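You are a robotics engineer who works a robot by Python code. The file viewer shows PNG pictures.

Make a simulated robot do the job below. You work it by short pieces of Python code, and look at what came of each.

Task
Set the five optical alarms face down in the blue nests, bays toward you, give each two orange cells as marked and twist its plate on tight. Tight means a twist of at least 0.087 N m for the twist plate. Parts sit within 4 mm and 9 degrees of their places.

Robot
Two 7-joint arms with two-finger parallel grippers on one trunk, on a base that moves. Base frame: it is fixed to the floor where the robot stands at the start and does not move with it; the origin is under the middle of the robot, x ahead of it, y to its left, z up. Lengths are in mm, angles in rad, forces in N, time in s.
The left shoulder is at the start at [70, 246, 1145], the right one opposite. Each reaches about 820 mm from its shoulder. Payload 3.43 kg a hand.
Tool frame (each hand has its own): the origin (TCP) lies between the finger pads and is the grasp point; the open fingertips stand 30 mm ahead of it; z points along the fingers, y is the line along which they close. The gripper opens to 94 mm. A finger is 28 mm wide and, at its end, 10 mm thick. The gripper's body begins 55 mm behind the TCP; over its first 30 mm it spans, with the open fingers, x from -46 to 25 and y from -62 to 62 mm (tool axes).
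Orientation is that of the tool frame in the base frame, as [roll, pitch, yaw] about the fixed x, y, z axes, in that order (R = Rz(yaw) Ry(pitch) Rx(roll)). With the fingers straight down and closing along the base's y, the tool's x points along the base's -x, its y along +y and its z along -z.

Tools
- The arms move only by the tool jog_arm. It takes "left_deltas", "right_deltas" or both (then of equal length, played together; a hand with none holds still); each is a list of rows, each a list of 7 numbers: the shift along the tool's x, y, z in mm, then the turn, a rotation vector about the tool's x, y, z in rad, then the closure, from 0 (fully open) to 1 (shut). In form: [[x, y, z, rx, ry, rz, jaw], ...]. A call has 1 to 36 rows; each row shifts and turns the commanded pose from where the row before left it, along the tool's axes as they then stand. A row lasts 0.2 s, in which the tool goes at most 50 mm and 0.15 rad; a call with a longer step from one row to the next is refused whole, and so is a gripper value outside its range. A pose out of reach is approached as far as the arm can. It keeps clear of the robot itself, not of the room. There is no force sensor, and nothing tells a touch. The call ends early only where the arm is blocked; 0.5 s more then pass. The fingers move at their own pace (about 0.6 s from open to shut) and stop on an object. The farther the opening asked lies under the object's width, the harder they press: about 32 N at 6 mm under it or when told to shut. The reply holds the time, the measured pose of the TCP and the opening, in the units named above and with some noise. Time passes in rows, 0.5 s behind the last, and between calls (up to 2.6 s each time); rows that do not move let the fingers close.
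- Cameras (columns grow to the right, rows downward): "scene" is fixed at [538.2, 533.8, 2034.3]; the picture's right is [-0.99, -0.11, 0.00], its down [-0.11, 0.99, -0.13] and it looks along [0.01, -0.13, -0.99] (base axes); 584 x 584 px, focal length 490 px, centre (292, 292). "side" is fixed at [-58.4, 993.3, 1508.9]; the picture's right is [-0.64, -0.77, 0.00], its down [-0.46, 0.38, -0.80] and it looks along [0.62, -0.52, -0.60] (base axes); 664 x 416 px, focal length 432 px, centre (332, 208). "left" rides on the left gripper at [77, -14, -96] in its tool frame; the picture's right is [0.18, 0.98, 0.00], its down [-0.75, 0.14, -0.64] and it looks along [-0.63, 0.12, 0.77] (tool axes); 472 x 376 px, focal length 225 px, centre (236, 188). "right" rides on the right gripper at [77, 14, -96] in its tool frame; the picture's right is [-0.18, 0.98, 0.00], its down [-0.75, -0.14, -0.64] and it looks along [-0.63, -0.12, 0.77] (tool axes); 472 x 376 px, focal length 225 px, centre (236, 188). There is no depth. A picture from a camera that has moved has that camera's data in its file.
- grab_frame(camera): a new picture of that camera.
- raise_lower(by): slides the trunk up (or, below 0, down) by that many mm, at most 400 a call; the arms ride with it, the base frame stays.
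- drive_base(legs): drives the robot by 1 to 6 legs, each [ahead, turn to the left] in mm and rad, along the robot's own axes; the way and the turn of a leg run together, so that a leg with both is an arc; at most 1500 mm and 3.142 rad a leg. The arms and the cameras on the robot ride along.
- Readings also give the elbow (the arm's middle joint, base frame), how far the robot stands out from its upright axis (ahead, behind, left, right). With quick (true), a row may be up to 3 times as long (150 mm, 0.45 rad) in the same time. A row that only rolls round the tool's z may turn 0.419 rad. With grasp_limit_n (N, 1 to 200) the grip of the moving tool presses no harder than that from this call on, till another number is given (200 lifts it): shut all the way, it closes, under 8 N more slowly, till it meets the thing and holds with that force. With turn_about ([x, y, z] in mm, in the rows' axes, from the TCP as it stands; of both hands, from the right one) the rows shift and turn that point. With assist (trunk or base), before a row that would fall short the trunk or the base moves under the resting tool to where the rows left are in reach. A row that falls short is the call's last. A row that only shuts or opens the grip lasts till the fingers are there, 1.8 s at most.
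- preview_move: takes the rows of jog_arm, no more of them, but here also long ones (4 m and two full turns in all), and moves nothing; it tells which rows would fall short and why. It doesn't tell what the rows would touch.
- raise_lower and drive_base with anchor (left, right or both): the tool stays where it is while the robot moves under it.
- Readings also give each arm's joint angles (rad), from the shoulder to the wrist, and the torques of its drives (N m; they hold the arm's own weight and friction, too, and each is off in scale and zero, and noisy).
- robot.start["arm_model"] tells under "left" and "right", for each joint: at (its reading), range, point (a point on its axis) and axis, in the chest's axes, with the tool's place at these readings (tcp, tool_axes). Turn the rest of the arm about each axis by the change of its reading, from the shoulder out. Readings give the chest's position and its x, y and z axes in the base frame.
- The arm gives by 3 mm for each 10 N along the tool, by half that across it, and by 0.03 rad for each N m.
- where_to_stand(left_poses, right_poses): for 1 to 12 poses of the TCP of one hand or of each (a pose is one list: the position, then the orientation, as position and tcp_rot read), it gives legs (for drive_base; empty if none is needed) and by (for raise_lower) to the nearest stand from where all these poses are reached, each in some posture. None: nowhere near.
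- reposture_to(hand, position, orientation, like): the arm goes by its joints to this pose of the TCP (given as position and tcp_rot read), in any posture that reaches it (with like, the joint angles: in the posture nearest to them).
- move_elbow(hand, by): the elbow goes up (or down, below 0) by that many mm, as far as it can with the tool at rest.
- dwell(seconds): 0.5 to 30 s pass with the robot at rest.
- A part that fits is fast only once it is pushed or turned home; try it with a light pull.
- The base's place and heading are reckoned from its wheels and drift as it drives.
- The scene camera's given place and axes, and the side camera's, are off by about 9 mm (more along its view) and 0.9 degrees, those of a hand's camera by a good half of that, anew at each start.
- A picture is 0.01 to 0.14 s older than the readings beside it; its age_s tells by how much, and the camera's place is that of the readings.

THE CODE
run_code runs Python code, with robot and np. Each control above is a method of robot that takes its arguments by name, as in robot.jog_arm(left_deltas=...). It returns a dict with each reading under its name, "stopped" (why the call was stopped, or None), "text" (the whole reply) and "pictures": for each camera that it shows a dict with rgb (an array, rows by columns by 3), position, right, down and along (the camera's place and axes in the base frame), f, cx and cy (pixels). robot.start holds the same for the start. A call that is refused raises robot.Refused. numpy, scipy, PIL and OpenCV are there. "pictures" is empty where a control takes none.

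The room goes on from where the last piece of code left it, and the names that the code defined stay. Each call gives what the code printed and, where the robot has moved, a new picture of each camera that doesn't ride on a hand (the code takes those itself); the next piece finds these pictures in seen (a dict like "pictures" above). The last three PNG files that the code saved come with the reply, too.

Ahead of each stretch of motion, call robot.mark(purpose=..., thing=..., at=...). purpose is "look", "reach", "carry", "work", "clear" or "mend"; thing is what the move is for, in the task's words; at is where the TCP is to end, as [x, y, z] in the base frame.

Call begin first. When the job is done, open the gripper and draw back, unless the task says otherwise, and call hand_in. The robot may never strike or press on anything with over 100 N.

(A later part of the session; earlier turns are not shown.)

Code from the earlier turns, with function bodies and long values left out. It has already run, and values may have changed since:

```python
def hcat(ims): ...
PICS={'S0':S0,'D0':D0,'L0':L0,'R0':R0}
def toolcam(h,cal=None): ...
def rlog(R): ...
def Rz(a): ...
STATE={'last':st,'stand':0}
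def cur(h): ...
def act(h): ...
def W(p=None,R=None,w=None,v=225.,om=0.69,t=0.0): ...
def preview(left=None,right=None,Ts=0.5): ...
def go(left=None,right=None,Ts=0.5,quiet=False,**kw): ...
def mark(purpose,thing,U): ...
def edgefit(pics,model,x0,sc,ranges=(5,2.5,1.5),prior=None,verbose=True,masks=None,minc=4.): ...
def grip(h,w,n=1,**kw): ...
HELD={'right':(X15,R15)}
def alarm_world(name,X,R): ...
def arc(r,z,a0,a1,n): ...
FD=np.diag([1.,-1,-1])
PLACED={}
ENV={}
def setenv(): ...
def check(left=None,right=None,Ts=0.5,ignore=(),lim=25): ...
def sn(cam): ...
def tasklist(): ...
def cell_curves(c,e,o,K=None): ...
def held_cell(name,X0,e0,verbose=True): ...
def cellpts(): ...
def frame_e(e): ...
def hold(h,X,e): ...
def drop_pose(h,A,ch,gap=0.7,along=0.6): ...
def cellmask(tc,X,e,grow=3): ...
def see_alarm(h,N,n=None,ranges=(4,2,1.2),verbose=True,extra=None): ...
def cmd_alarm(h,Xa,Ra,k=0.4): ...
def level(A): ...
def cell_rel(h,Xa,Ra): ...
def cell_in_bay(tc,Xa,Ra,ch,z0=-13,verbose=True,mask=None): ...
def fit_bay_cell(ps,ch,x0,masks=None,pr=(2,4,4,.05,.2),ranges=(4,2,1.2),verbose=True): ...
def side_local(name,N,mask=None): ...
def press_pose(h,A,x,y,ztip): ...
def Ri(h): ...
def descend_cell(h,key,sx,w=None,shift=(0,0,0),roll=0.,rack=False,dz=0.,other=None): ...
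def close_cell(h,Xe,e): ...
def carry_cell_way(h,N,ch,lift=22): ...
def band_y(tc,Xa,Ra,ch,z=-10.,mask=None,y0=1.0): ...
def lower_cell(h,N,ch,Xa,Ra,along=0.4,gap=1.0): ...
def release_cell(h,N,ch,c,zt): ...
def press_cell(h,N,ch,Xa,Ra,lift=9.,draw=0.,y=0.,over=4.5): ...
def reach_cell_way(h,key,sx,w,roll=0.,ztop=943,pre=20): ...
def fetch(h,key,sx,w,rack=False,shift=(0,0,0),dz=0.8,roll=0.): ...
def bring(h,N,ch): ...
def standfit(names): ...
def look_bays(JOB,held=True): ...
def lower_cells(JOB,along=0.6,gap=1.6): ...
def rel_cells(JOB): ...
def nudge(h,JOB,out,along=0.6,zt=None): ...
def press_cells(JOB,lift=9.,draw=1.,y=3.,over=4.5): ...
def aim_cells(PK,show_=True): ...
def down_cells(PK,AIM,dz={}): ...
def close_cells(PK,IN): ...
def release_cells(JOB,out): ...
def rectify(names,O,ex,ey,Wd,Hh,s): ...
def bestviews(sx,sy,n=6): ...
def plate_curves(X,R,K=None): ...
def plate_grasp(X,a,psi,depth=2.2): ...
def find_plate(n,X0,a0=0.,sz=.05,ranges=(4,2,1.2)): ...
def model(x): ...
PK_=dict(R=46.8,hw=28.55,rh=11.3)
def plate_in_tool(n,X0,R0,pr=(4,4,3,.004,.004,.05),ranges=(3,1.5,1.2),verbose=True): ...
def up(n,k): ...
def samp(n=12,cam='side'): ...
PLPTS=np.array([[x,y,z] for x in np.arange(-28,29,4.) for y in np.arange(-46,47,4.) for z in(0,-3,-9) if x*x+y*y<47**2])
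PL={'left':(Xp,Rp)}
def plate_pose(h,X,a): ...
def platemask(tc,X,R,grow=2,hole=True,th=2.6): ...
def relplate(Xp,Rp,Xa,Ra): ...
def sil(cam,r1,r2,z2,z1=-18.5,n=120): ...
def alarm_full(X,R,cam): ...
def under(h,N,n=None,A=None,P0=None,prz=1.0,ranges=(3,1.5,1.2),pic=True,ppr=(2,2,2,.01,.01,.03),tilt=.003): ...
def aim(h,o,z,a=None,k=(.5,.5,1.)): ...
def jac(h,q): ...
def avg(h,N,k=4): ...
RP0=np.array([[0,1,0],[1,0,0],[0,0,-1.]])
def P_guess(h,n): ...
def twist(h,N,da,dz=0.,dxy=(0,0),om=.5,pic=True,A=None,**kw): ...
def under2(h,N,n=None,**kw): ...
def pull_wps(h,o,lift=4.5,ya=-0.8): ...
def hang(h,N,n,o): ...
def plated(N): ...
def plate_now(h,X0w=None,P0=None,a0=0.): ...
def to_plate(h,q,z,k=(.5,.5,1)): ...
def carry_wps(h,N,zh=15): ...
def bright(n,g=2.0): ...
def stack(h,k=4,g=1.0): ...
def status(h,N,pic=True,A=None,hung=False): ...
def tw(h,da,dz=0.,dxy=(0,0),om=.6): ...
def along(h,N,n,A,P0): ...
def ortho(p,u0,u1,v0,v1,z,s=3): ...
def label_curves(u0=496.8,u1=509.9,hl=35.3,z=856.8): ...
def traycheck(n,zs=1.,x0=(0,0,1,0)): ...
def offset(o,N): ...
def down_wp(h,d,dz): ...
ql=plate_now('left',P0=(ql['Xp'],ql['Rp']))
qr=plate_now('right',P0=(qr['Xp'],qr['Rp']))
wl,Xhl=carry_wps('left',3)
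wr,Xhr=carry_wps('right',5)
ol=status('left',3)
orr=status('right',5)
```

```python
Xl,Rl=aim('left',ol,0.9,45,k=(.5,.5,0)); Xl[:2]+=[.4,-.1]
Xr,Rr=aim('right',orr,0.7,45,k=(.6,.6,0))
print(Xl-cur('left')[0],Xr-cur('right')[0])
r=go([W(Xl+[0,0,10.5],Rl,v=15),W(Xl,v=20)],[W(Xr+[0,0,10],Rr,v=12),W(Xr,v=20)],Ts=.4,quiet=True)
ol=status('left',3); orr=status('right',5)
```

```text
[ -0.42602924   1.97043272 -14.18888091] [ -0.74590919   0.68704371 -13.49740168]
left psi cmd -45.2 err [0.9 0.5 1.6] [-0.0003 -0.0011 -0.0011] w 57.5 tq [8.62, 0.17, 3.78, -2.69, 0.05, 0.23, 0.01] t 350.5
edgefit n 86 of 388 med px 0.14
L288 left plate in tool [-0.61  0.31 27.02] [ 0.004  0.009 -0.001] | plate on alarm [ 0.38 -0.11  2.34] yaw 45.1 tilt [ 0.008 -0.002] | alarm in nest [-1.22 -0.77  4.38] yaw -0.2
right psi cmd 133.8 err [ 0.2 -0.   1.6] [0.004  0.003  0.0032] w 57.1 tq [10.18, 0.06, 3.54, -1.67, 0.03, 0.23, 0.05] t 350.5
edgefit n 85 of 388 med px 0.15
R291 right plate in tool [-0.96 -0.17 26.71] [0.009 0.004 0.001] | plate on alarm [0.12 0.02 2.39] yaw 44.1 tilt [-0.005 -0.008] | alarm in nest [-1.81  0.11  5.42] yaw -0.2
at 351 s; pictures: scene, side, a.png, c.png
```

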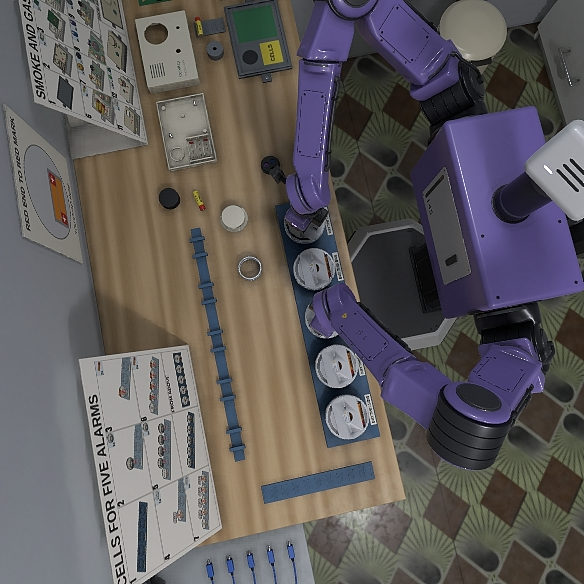

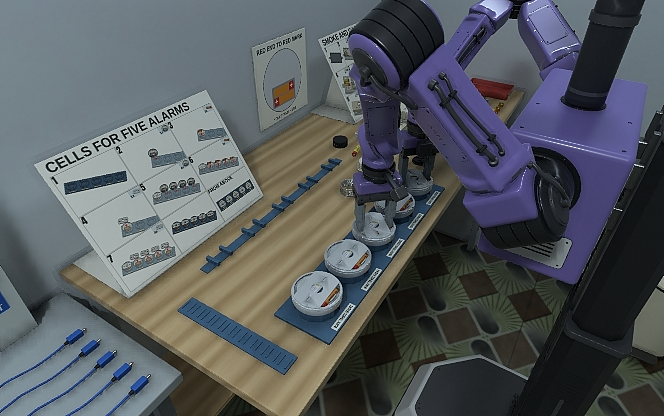

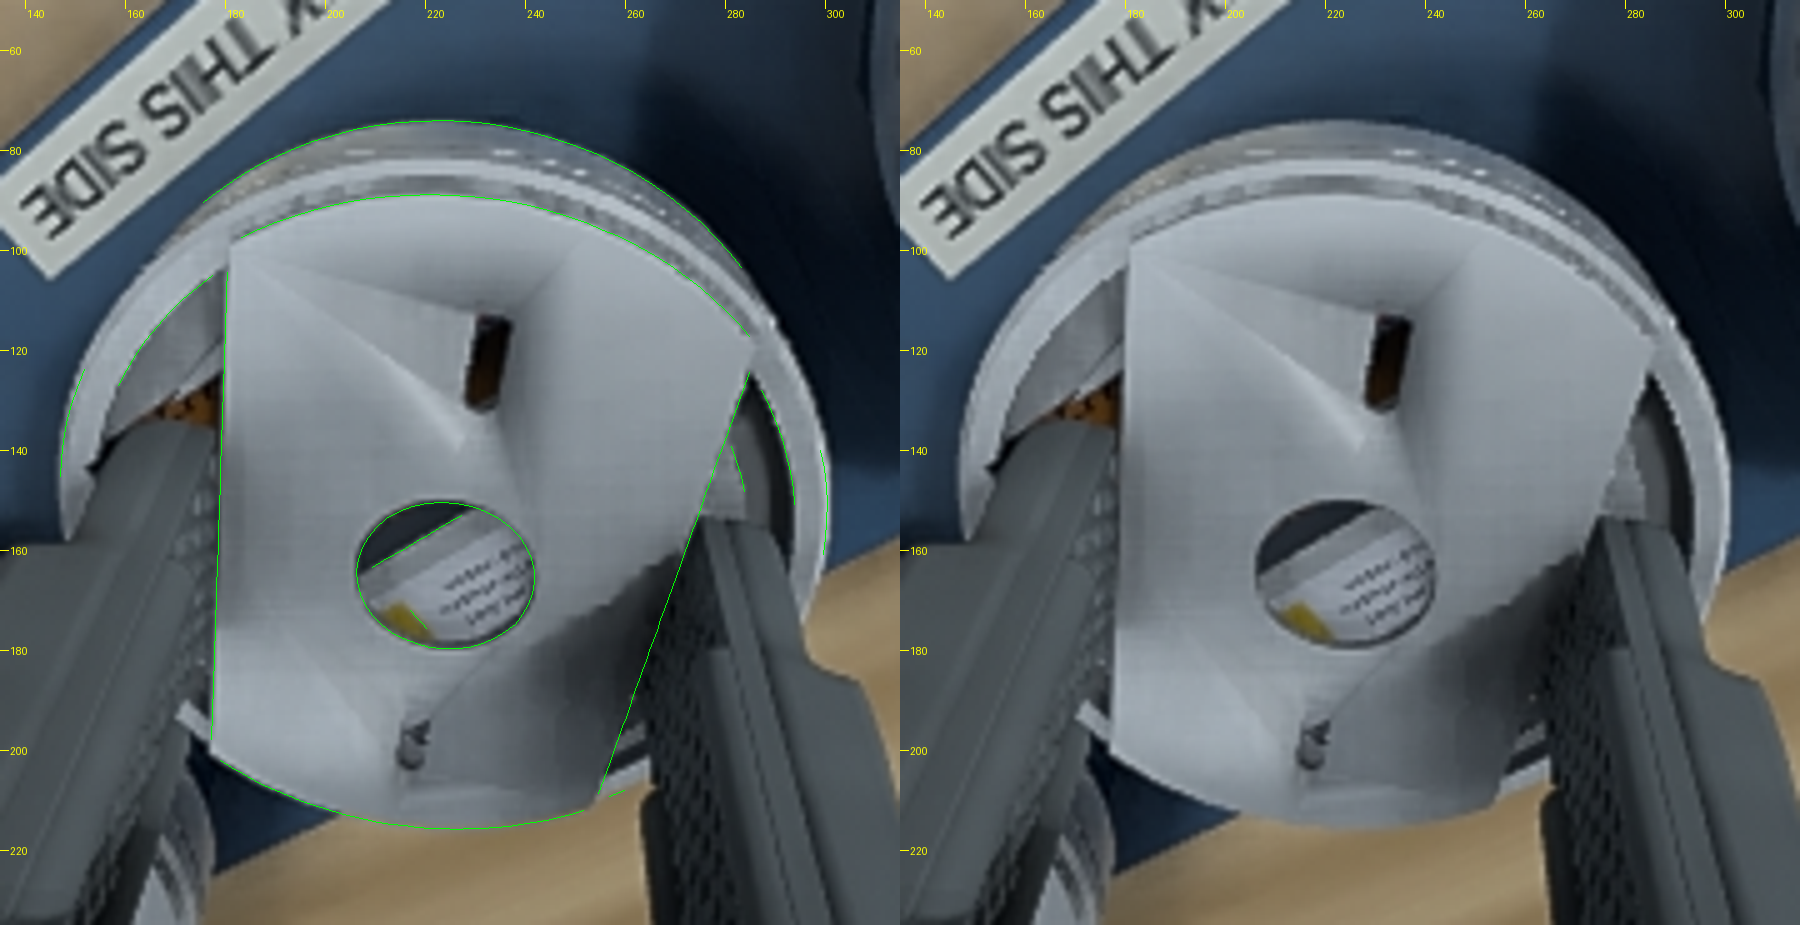

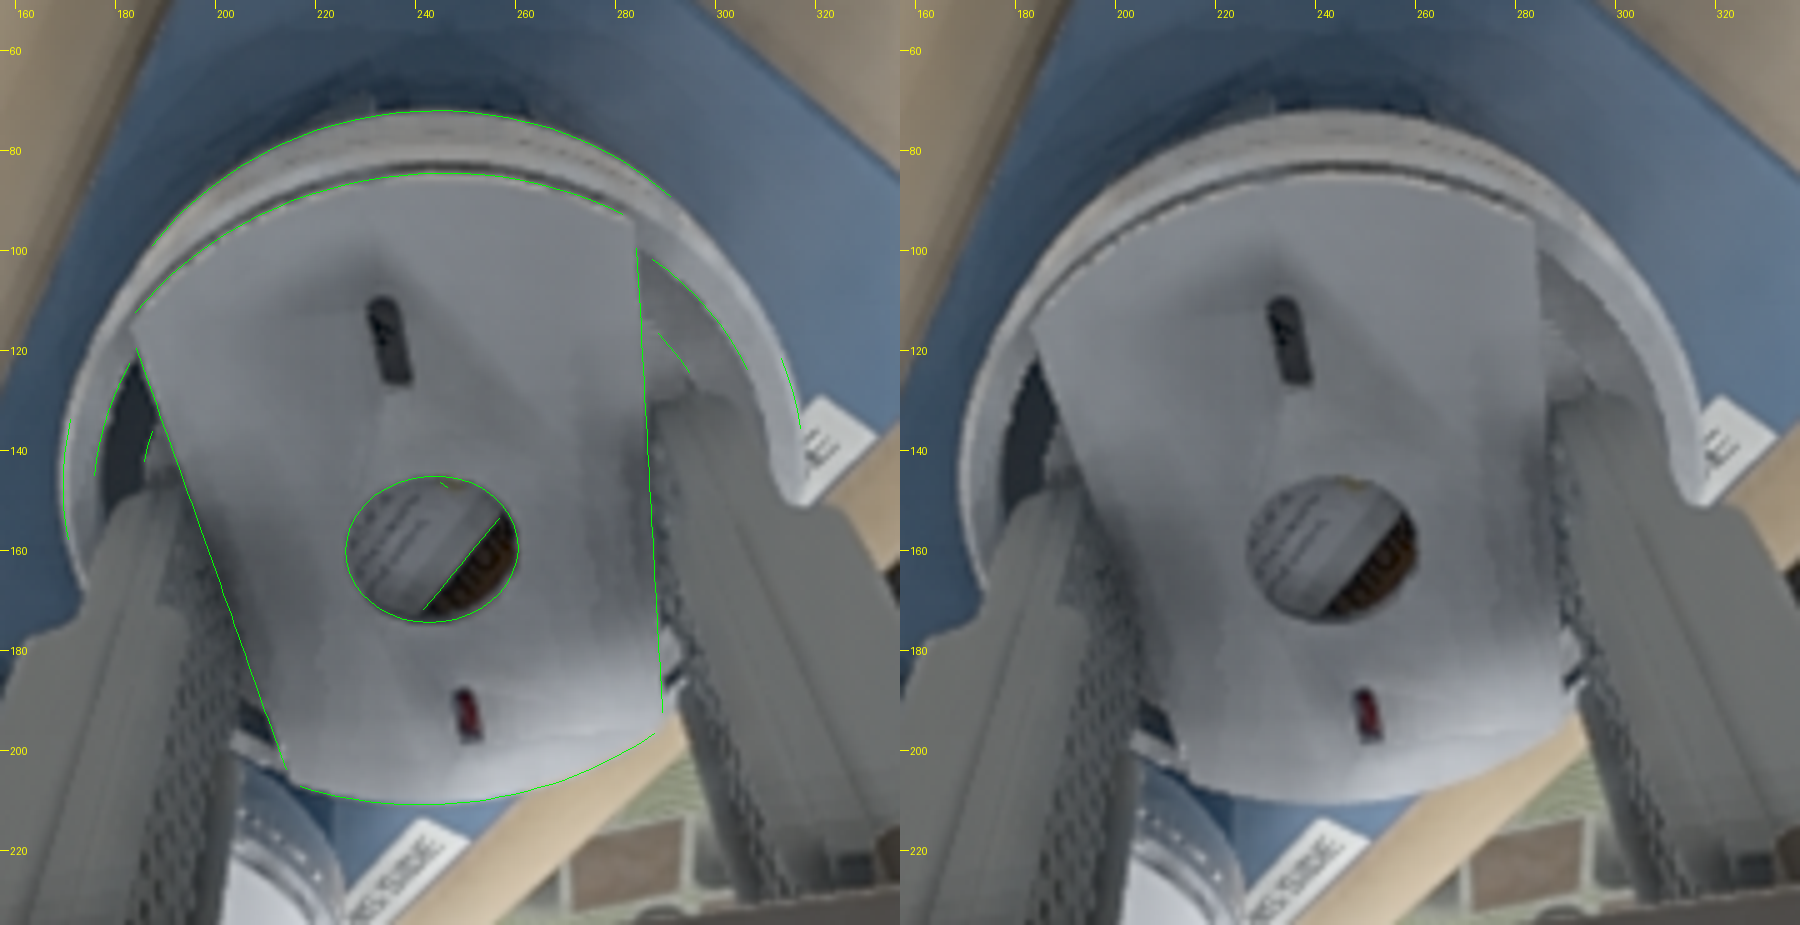

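```python
mark('work','twist plate',cur('left')[0])
r=go([W(cur('left')[0]+[0,0,1.9],w=61,t=.1),W(t=.2)],Ts=.1,quiet=True); ol=status('left',3)
if ol['Xp'][2]<28.2:
    r=grip('left',48); ol=status('left',3)
```

```text
left psi cmd -45.2 err [ 0.  -1.1  1.1] [-0.0018 -0.001  -0.0011] w 61.4 tq [10.1, 0.52, 3.96, -3.88, -0.03, -0.02, -0.01] t 351.7
edgefit n 60 of 388 med px 0.22
L292 left plate in tool [-2.3   1.   27.21] [ 0.007  0.006 -0.002] | plate on alarm [-0.22 -3.37  3.37] yaw 45.5 tilt [0.009 0.002] | alarm in nest [-0.41 -0.09  4.51] yaw -0.7
left bench [559.2 274.2 929.2] err [ 0.2 -1.1  1.2] [-0.002 -0.001 -0.001] w 57.0 q [ 2.52  0.28  0.6   2.25 -0.72 -0.81  0.62] elb [ 454.  482. 1365.]
right bench [560.7  45.1 928.4] err [ 0.1 -0.   1.6] [0.004 0.003 0.001] w 57.1 q [ 2.35  0.53  0.72  2.25 -0.91 -1.06 -0.78] elb [ 457. -206. 1314.]
t 352.5 stopped None chest [133.7, 222.9, 1146.6]
left psi cmd -45.2 err [ 0.2 -1.1  1.2] [-0.0018 -0.001  -0.0011] w 57.0 tq [10.24, 0.84, 4.05, -3.97, 0.03, -0.12, -0.07] t 352.5
edgefit n 50 of 388 med px 0.17
L293 left plate in tool [-1.79  0.26 27.25] [ 0.003  0.006 -0.   ] | plate on alarm [-0.98 -5.02  4.86] yaw 45.4 tilt [ 0.007 -0.   ] | alarm in nest [-0.29  1.33  3.07] yaw -0.7
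at 353 s; pictures: scene, side, a.png
```

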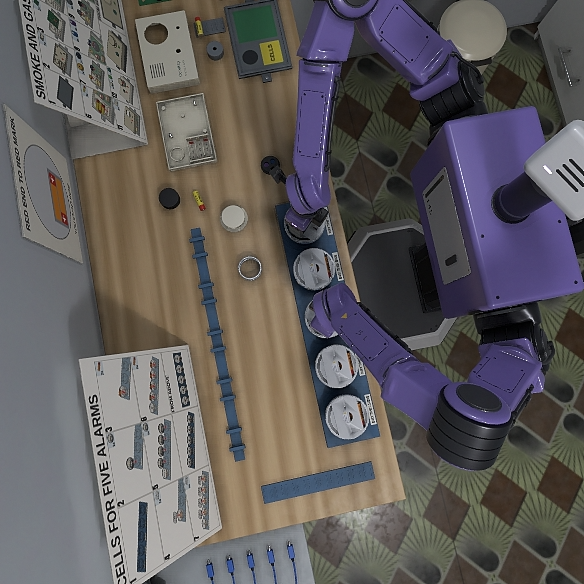

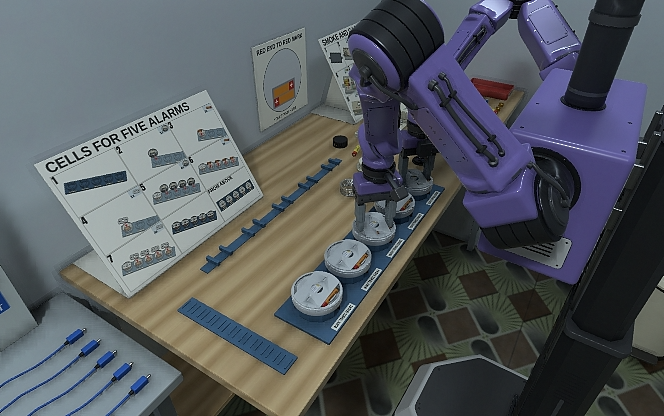

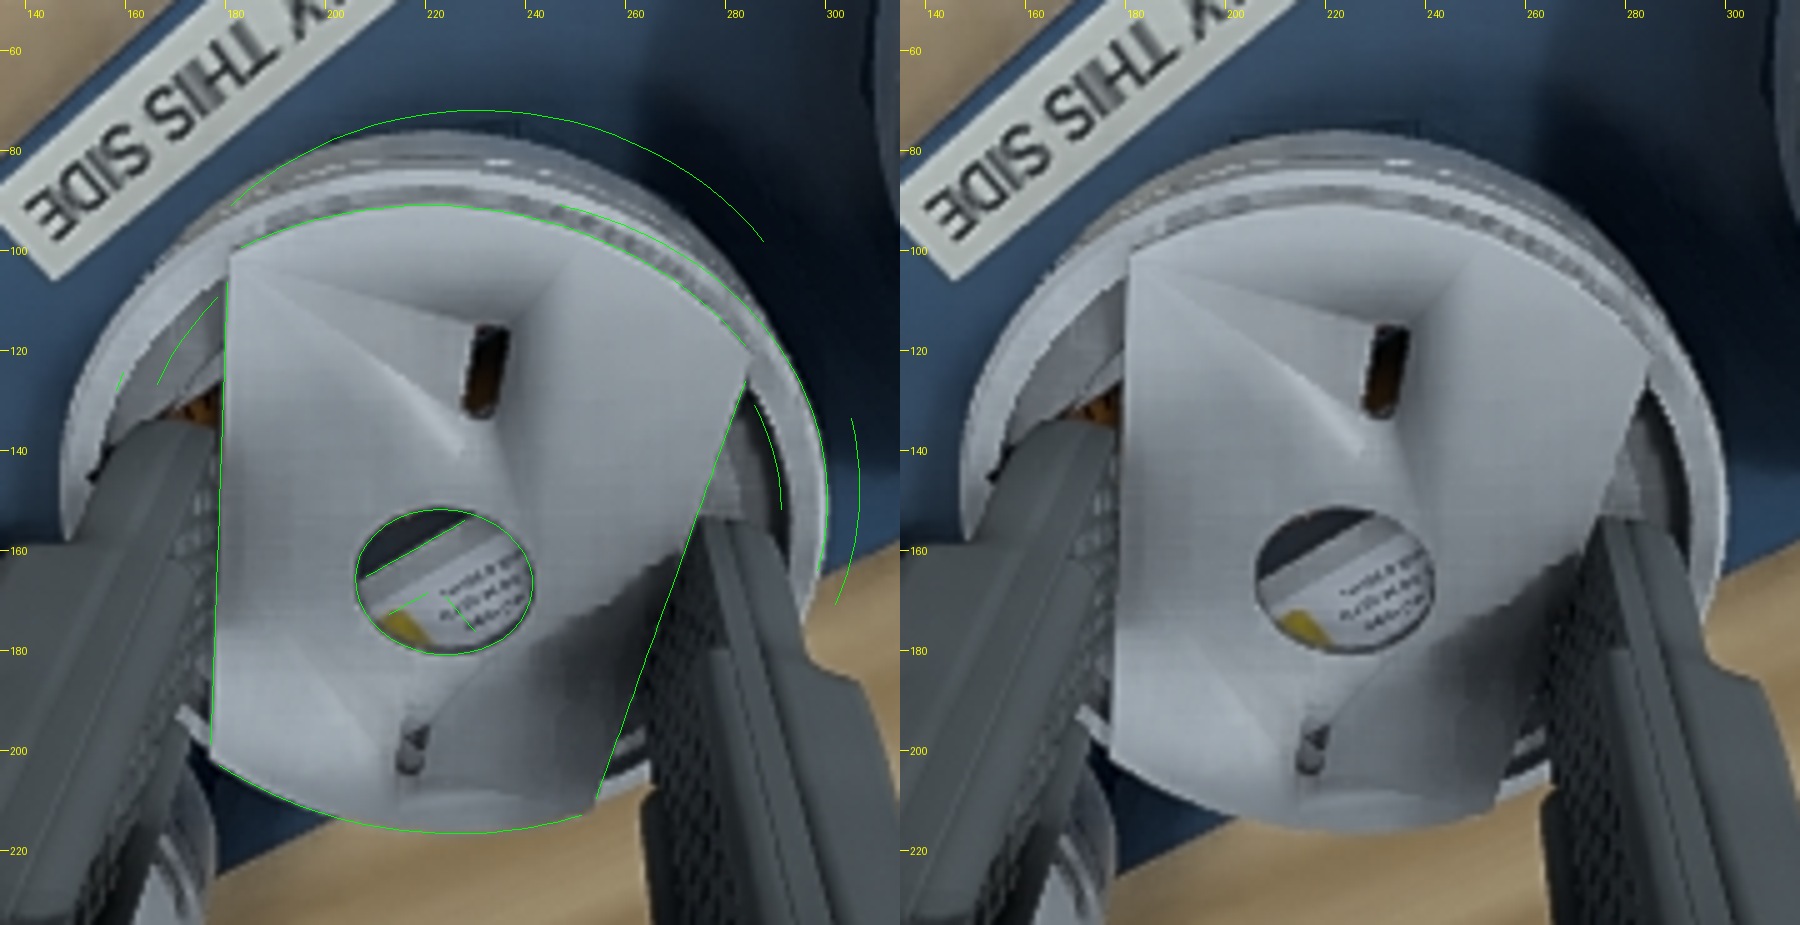

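```python
def seated(h,N,n,ya):
    Xp,Rp,tc=plate_in_tool(n,*PL[h],pr=(2,2,2,.01,.01,.1),ranges=(2,1.2,1),verbose=False)
    A=(alarm_world(n,Xp,Rp)[0]-[0,0,20.3],Rz(np.radians(ya))@FD)
    o=under2(h,N,n,A=A,prz=1,tilt=.006,ranges=(2,1.5,1.2)); PLACED[N]=level(o['A']); o['im'].save('a.png' if h=='left' else 'c.png'); return o
ol=seated('left',3,'L293',-.5); offset(ol,3)
```

```text
edgefit n 83 of 388 med px 0.13
L293 left plate in tool [-1.79  0.26 27.25] [ 0.003  0.006 -0.   ] | plate on alarm [ 0.4  -0.28  2.08] yaw 45.1 tilt [0.006 0.002] | alarm in nest [-1.75 -3.35  5.86] yaw -0.4
L293 tray seen off by [-0.342 -3.35   2.094 -0.001]
   N 3 plate top from nest [-1.01 -0.32 24.34]
at 353 s; pictures: a.png
```

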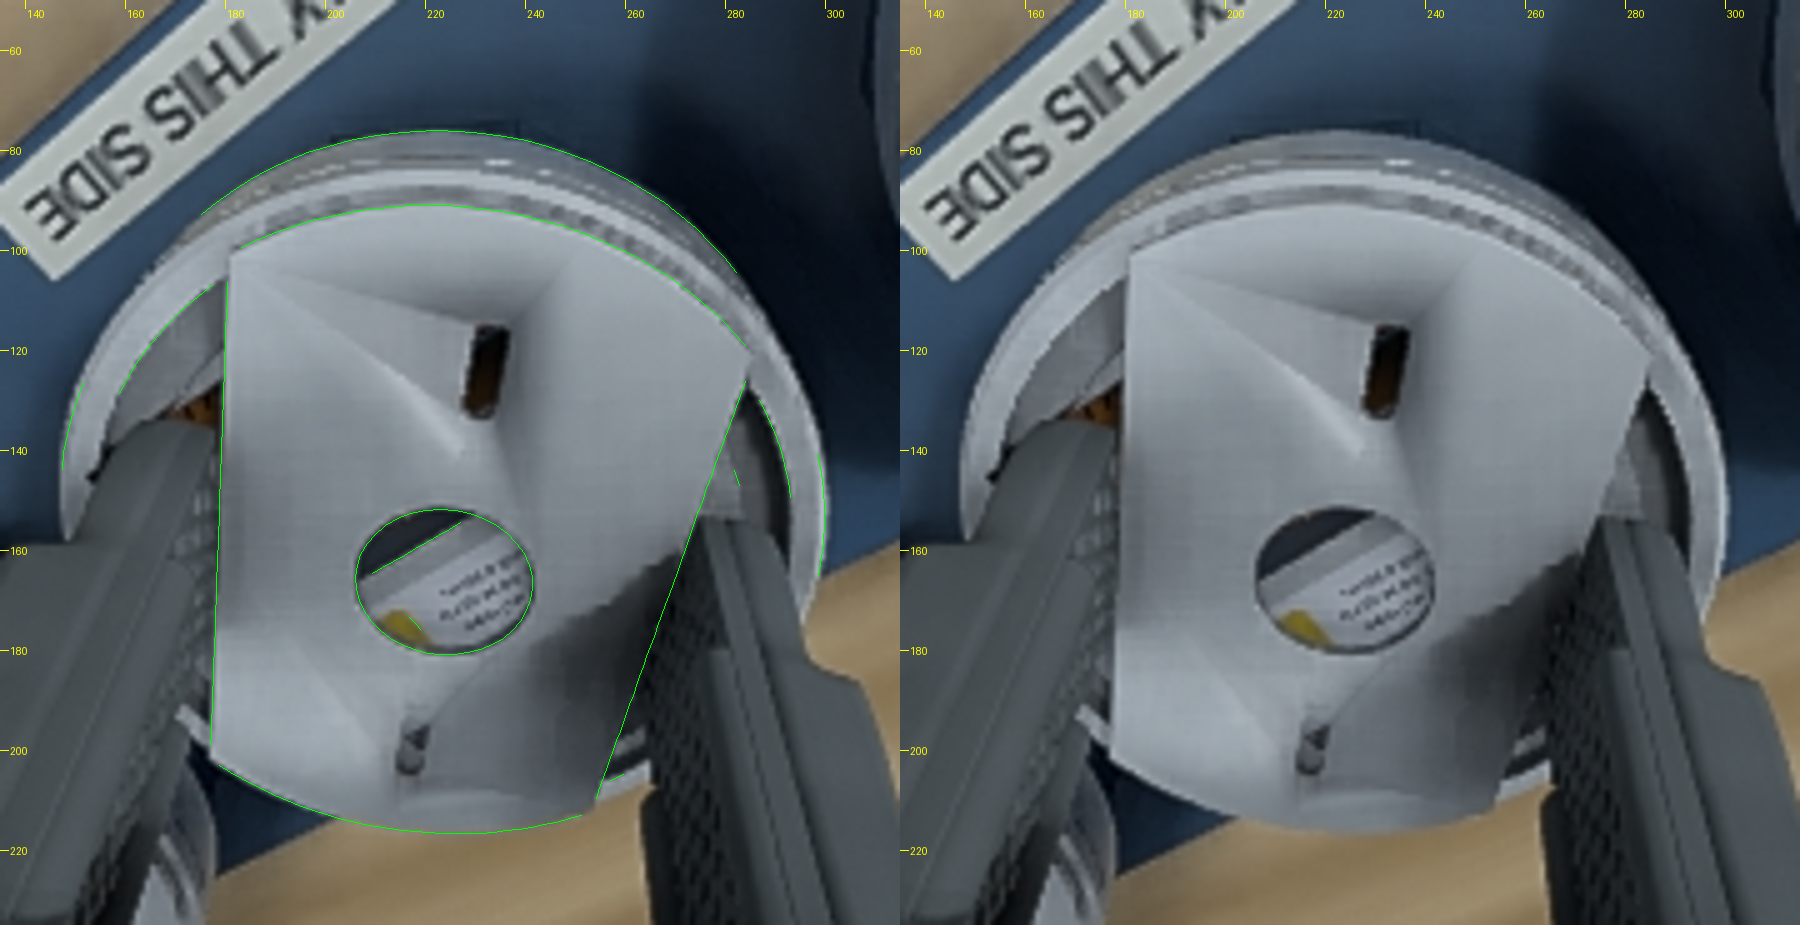

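```python
def tw(h,da,dz=0.,dxy=(0,0),om=.6):
    Xc,Rc=cur(h); c=Xc+Rc@PL[h][0]; R=Rz(np.radians(da))@Rc; return [W(c-R@PL[h][0]+[dxy[0],dxy[1],dz],R,om=om)]
PL['left']=(ol['Xp'],ol['Rp'])
r=go(tw('left',-46,-.8,(.8,0)),tw('right',-45.5,.3,(.4,-.4)),Ts=.3,quiet=True)
def stat2(h,N,ya):
    r=STATE['last']; Xm,Rm=act(h); Xc,Rc=cur(h); e=rlog(Rm@Rc.T)
    print(h,'psi cmd %.1f'%np.degrees(np.arctan2(-Rc[1,0],-Rc[0,0])),'err',np.round(Xm-Xc,1),np.round(e,4),'w',r[h+'_grip_width'],'tq',r[h+'_joint torques'],'t',r['time_s'])
    n=stack(h,3,1.6) if h=='right' else sn(h)
    tc=dict(toolcam(h)); tc['rgb']=PICS[n]['rgb']; X=PL[h][0]
    x=edgefit([tc],lambda x:[(X+x+arc(PK_['rh'],0,0,360,60),'rgb',0)],[0,0,0],[1,1,1],ranges=(3.5,2,1.2),prior=np.array([4,4,.3]),verbose=False)
    A=(alarm_world(n,X+x,RP0)[0]-[0,0,20.1],Rz(np.radians(ya))@FD)
    o=under2(h,N,n,A=A,prz=.7,tilt=.006,ranges=(2,1.5,1.2)); PL[h]=(o['Xp'],o['Rp']); o['im'].save('a.png' if h=='left' else 'c.png'); return o
ol=stat2('left',3,-6); orr=stat2('right',5,-6)
```

```text
left psi cmd -91.2 err [ 0.3 -1.3  0.1] [-0.001  -0.0006  0.0168] w 57.0 tq [9.06, -0.59, 4.05, -2.33, -0.56, -0.37, -0.54] t 354.8
edgefit n 79 of 388 med px 0.14
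L294 left plate in tool [-1.44  0.12 27.57] [-0.004  0.001 -0.001] | plate on alarm [-0.06 -0.4   1.45] yaw 6.8 tilt [-0.007  0.002] | alarm in nest [-0.22 -3.06  4.67] yaw -7.1
right psi cmd 88.3 err [ 1.1 -1.   0.6] [0.     0.0006 0.0103] w 57.3 tq [9.25, 0.72, 3.11, -1.61, 0.67, 0.6, 0.38] t 354.8
edgefit n 73 of 388 med px 0.17
R297 right plate in tool [-0.86 -0.35 27.13] [-0.009  0.002 -0.001] | plate on alarm [0.28 0.36 1.14] yaw 3.7 tilt [0.012 0.001] | alarm in nest [-1.11 -1.24  5.42] yaw -4.6
at 355 s; pictures: scene, side, a.png, c.png
```

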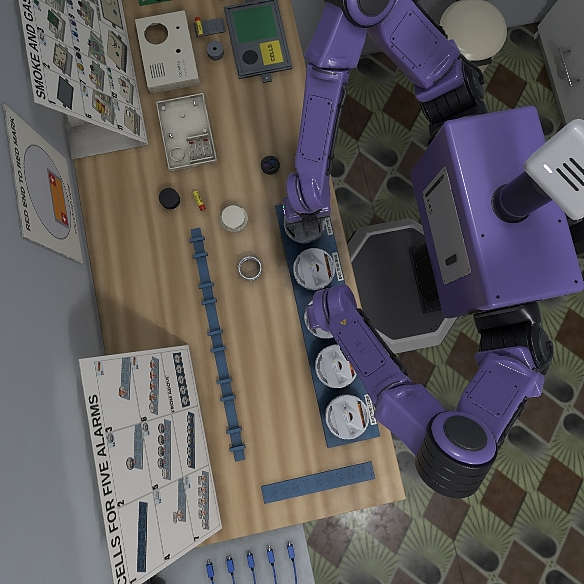

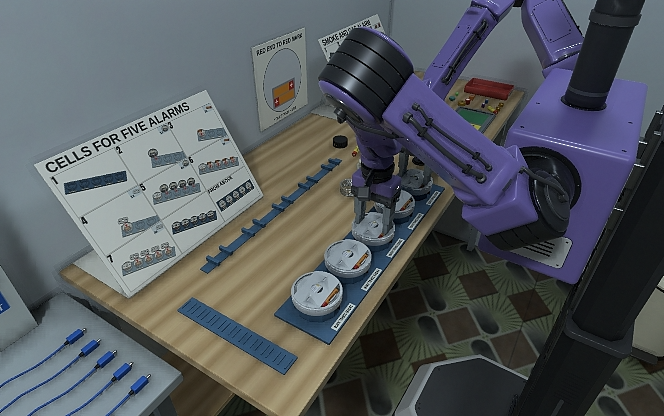

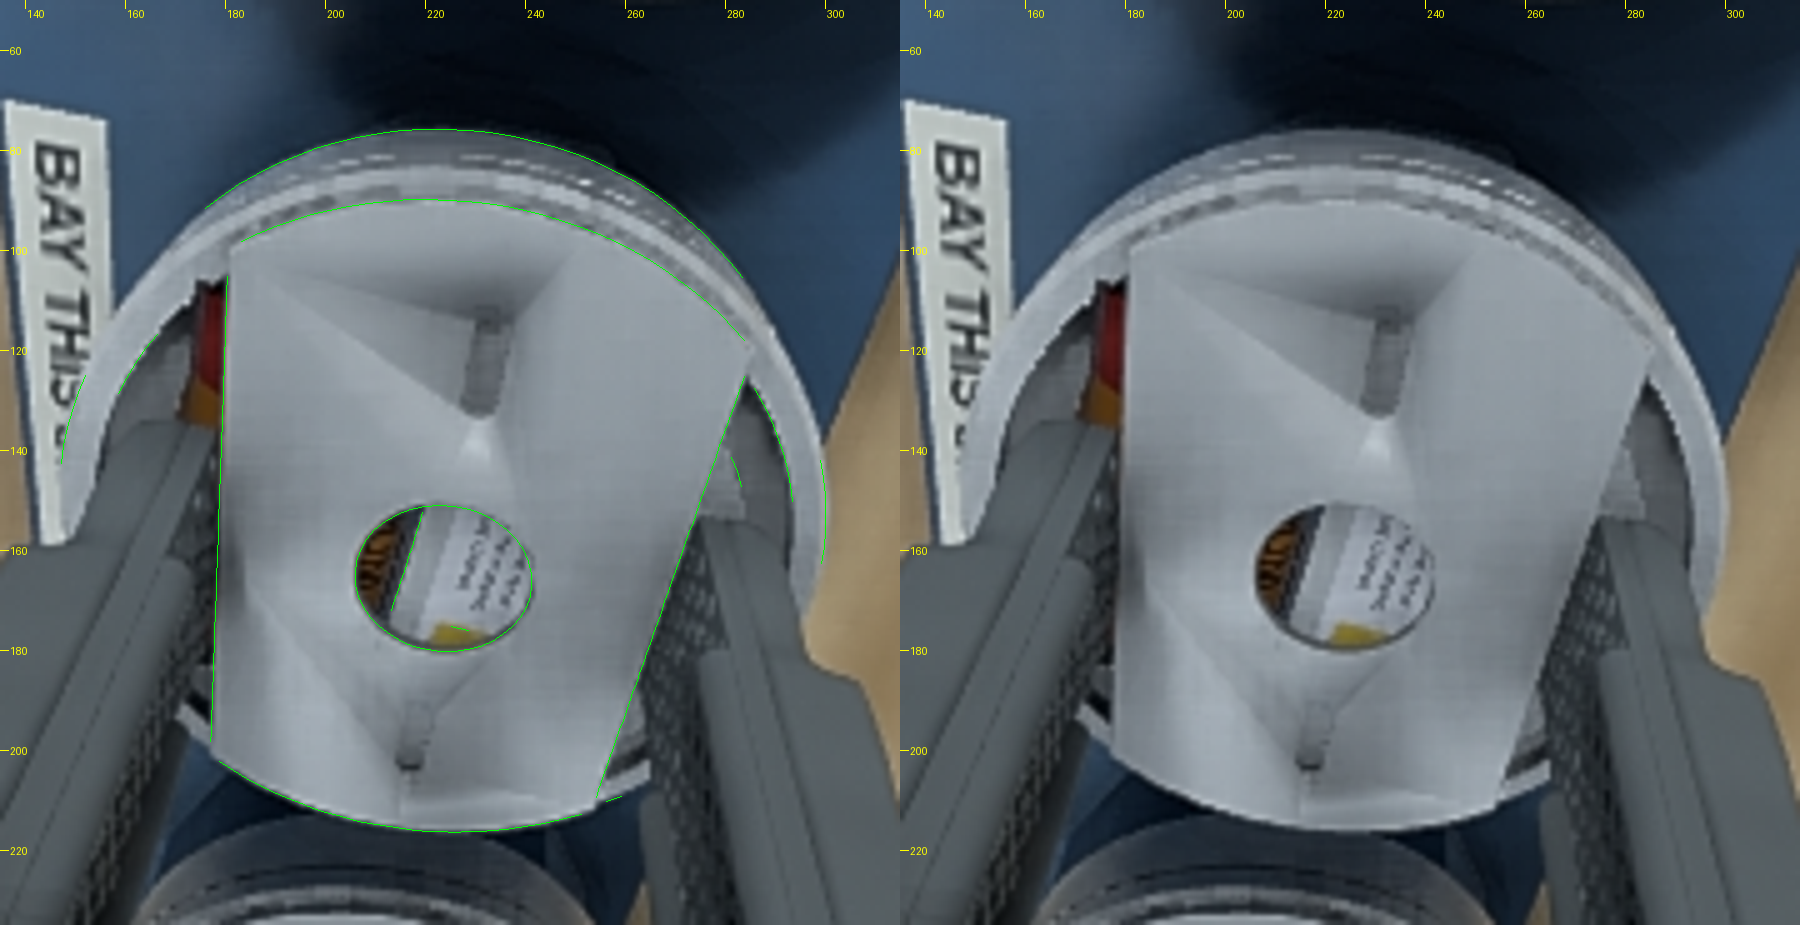

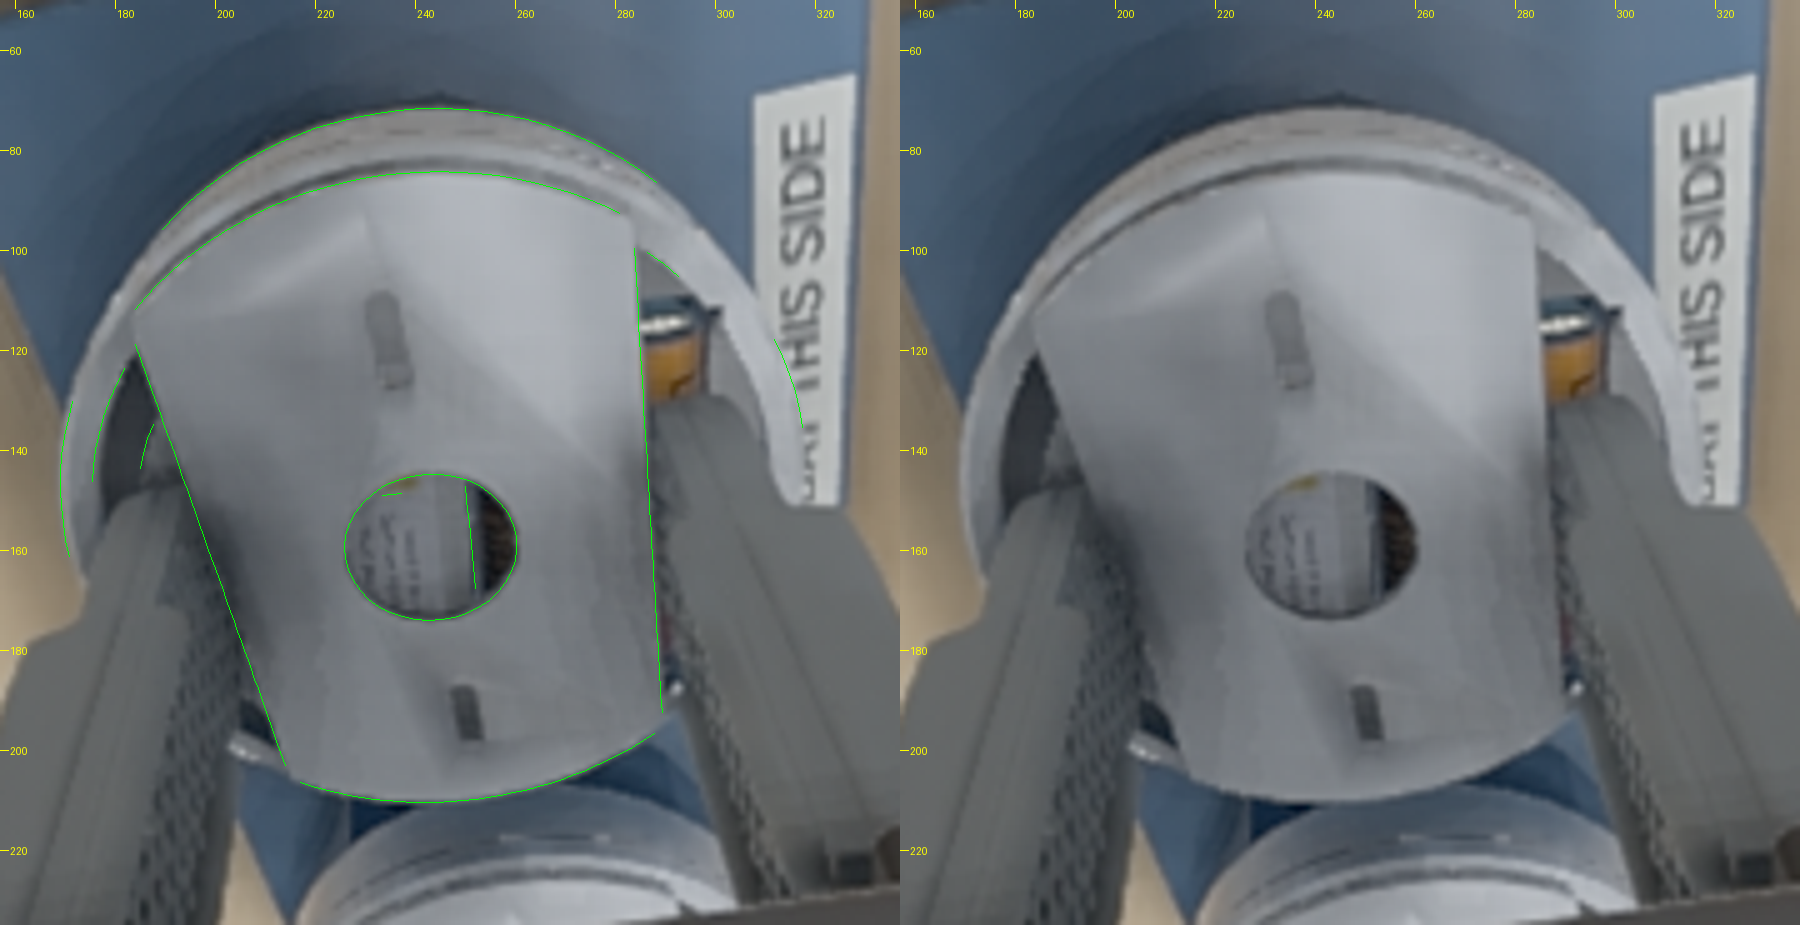

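```python
r=go(tw('left',-10.8,0,om=.3),tw('right',-10.2,-.2,om=.3),Ts=.3,quiet=True)
ol=stat2('left',3,-6.8); orr=stat2('right',5,-6.3)
dl,_=offset(ol,3); dr,_=offset(orr,5)
```

```text
left psi cmd -102.0 err [0.2 0.4 0.2] [-0.0011 -0.0004  0.0253] w 58.2 tq [10.16, -0.75, 5.34, -2.18, -0.47, -0.17, -0.73] t 356.4
edgefit n 80 of 388 med px 0.12
L298 left plate in tool [-2.37  0.24 27.83] [-0.002  0.001 -0.067] | plate on alarm [-0.14 -0.48  1.54] yaw 0.3 tilt [-0.001  0.003] | alarm in nest [ 0.05 -2.28  4.59] yaw -7.0
right psi cmd 78.1 err [ 1.2 -0.6  0.8] [-0.0011 -0.0004  0.0253] w 57.9 tq [8.76, 0.79, 2.79, -2.4, 1.05, 0.43, 0.72] t 356.4
edgefit n 76 of 388 med px 0.2
R301 right plate in tool [-0.32 -0.21 27.16] [-0.001  0.001 -0.048] | plate on alarm [0.24 0.15 1.67] yaw -2.4 tilt [ 0.004 -0.003] | alarm in nest [-1.39 -1.51  5.31] yaw -5.2
L298 tray seen off by [-0.123 -2.818  1.529  0.   ]
   N 3 plate top from nest [-0.05  0.01 23.11]
R301 tray seen off by [-1.246 -0.455  1.026  0.005]
   N 5 plate top from nest [ 0.03 -0.83 24.45]
at 356 s; pictures: scene, side, a.png, c.png
```

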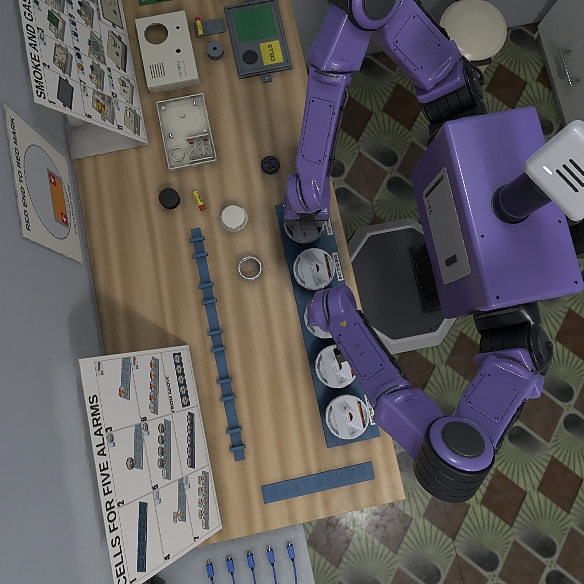

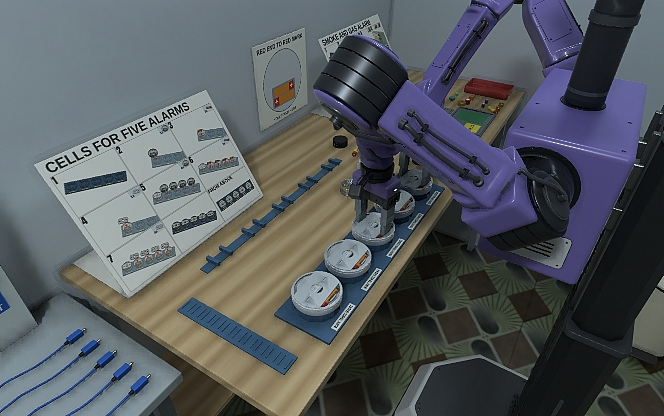

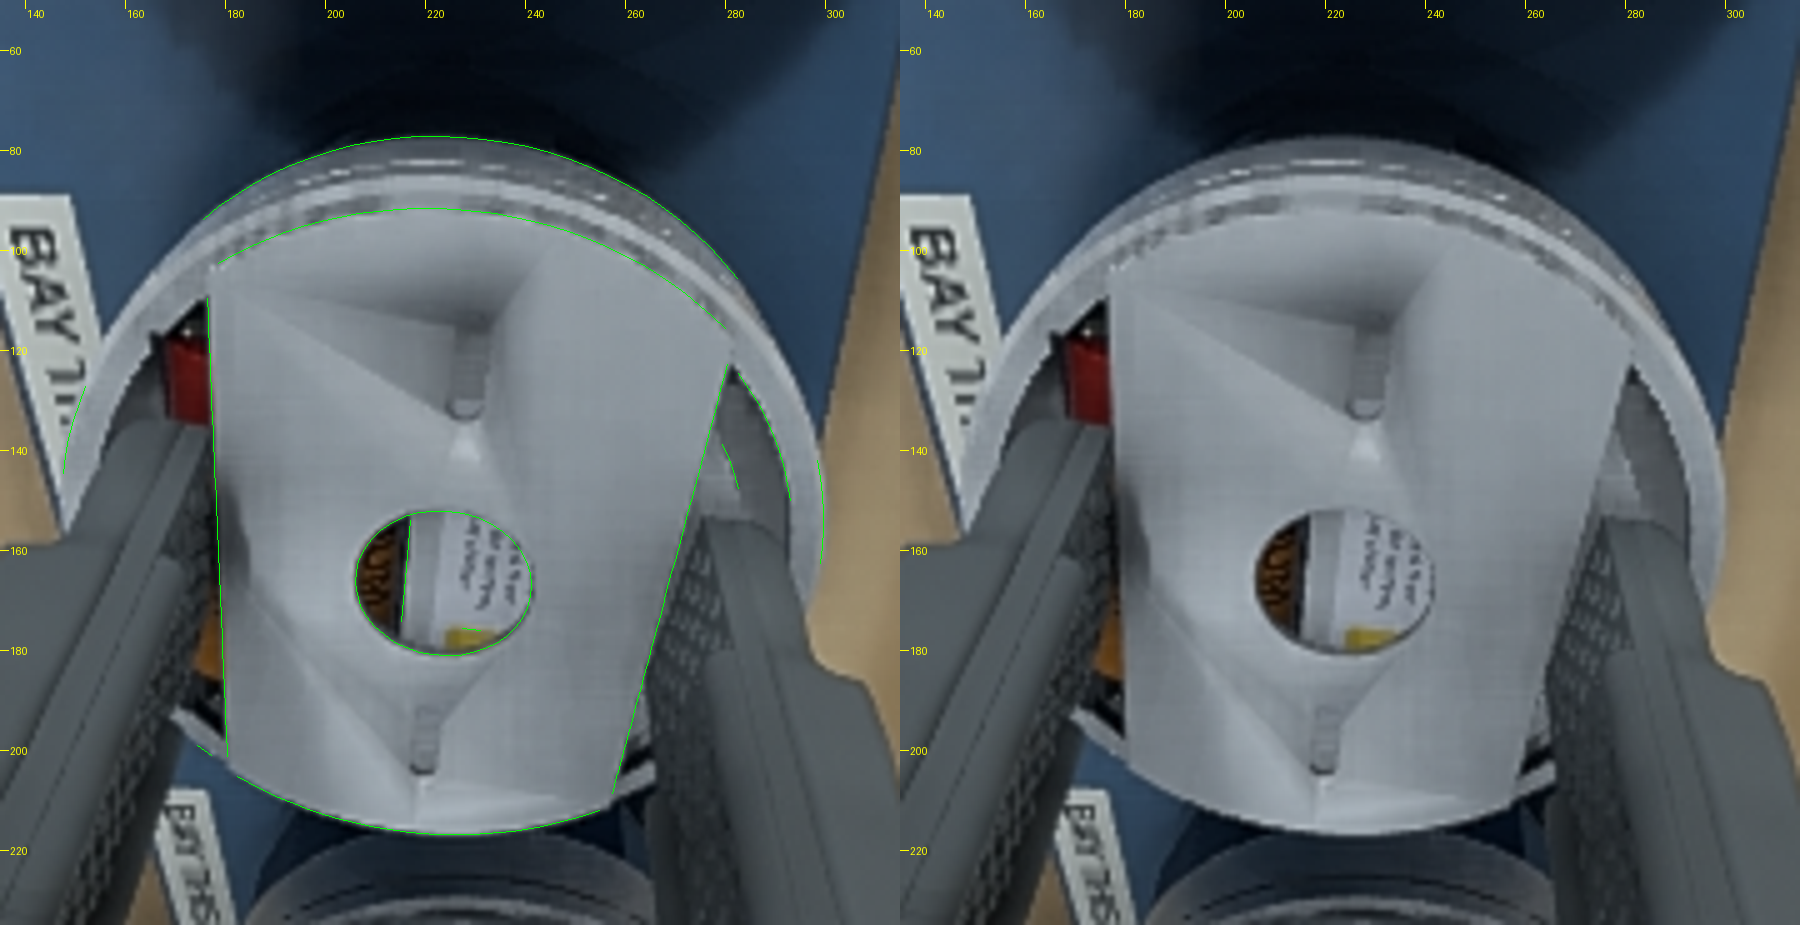

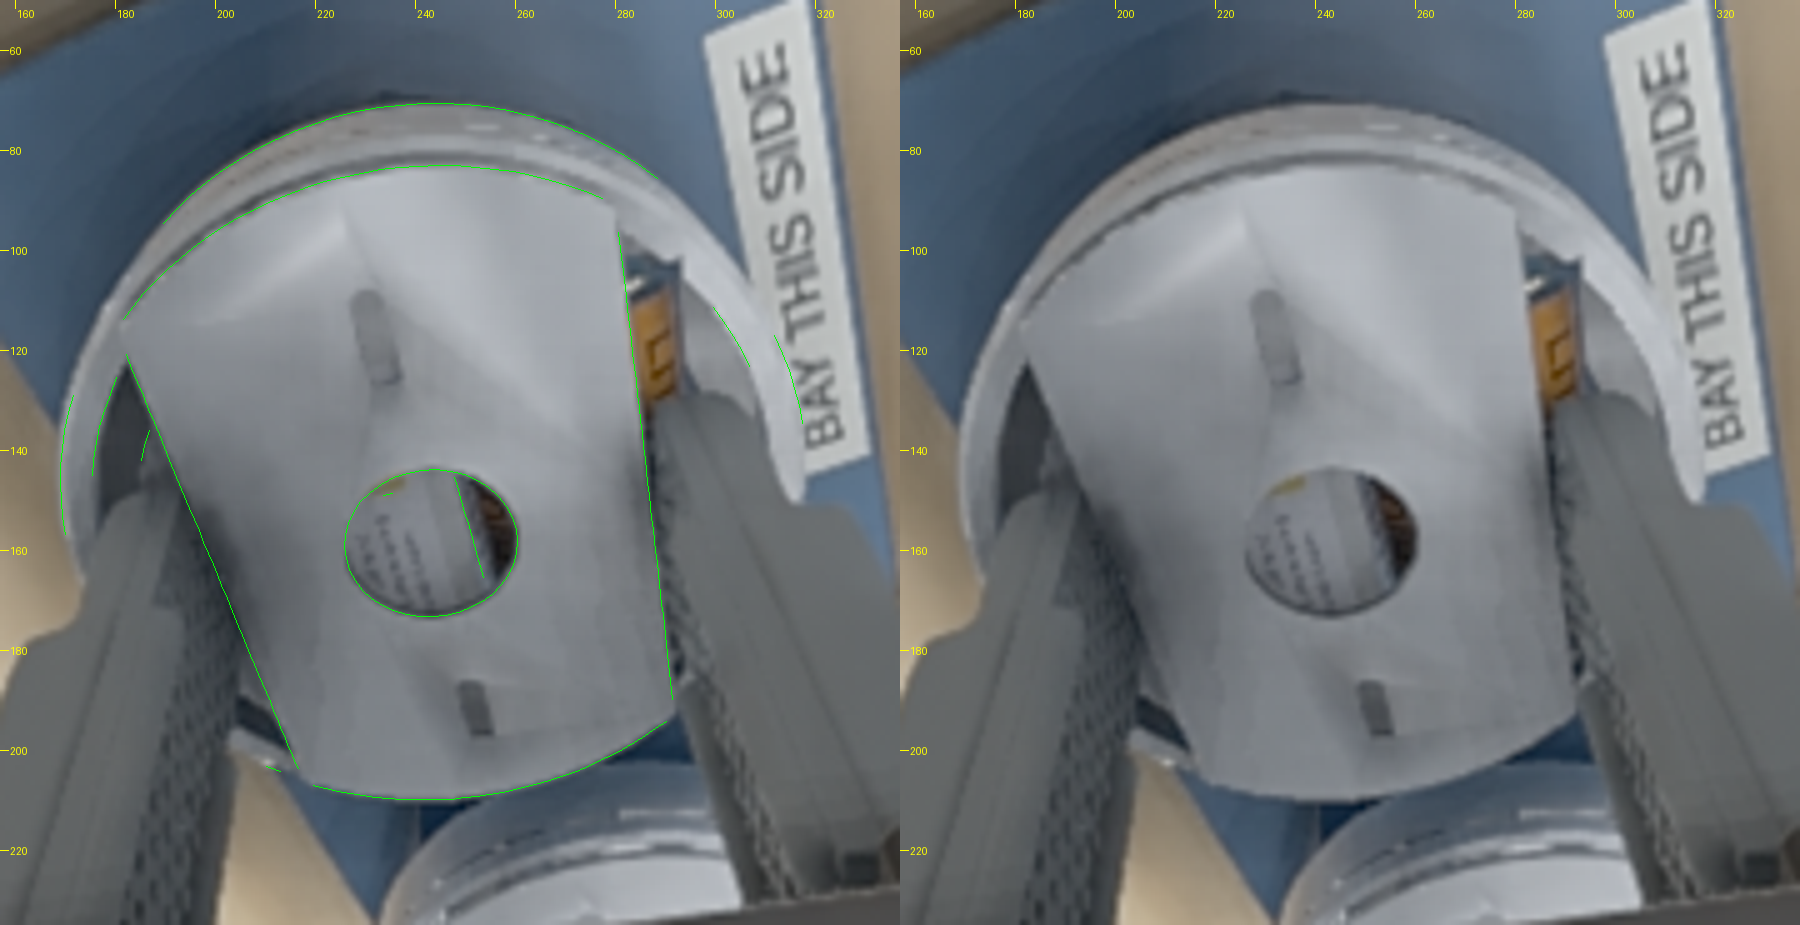

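```python
def pull_wps(h,o,lift,turn):
    Xc,Rc=cur(h); Xm,Rm=act(h); slack=np.degrees(rlog(Rm@Rc.T)[2]-rlog(o['Rp']@RP0)[2]); print(h,'slack %.1f'%slack)
    c=Xc+Rc@o['Xp']; R1=Rz(np.radians(slack))@Rc; R2=Rz(np.radians(slack+turn))@Rc
    return [W(c-R1@o['Xp'],R1,om=.3),W(c-R2@o['Xp']+[0,0,lift],R2,v=12,om=.3)]
r=go(pull_wps('left',ol,4.3,6.6),pull_wps('right',orr,5.2,6.7),Ts=.3,quiet=True)
ol=stat2('left',3,0); orr=stat2('right',5,0)
dl,iml=offset(ol,3); dr,imr=offset(orr,5); hcat([iml,imr]).save('b.png')
```

```text
left slack 5.3
right slack 4.2
left psi cmd -90.1 err [ 1.6  0.  -0.7] [ 0.003  -0.0016  0.003 ] w 57.1 tq [11.18, -0.74, 5.26, -3.26, -0.02, -0.02, -0.04] t 358.0
edgefit n 76 of 388 med px 0.11
L302 left plate in tool [-1.24  0.12 27.66] [-0.006  0.001 -0.005] | plate on alarm [-0.1  -0.22  2.02] yaw 0.2 tilt [-0.007  0.   ] | alarm in nest [ 0.17 -1.4   7.54] yaw 0.0
right psi cmd 89.0 err [-0.4 -1.7 -1.1] [ 0.004   0.0015 -0.0032] w 57.3 tq [12.22, 1.67, 3.65, -4.02, 0.1, -0.14, 0.0] t 358.0
edgefit n 73 of 386 med px 0.21
R305 right plate in tool [-0.63 -0.26 27.23] [-0.003  0.003 -0.001] | plate on alarm [0.35 0.04 1.98] yaw -1.0 tilt [ 0.01  -0.007] | alarm in nest [-2.09 -0.81  7.55] yaw -0.1
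L302 tray seen off by [-0.801 -2.428  1.824 -0.001]
   N 3 plate top from nest [ 0.93  0.75 26.23]
R305 tray seen off by [-1.202 -0.49   1.354  0.003]
   N 5 plate top from nest [-0.65 -0.17 26.67]
at 358 s; pictures: scene, side, a.png, c.png, b.png
```

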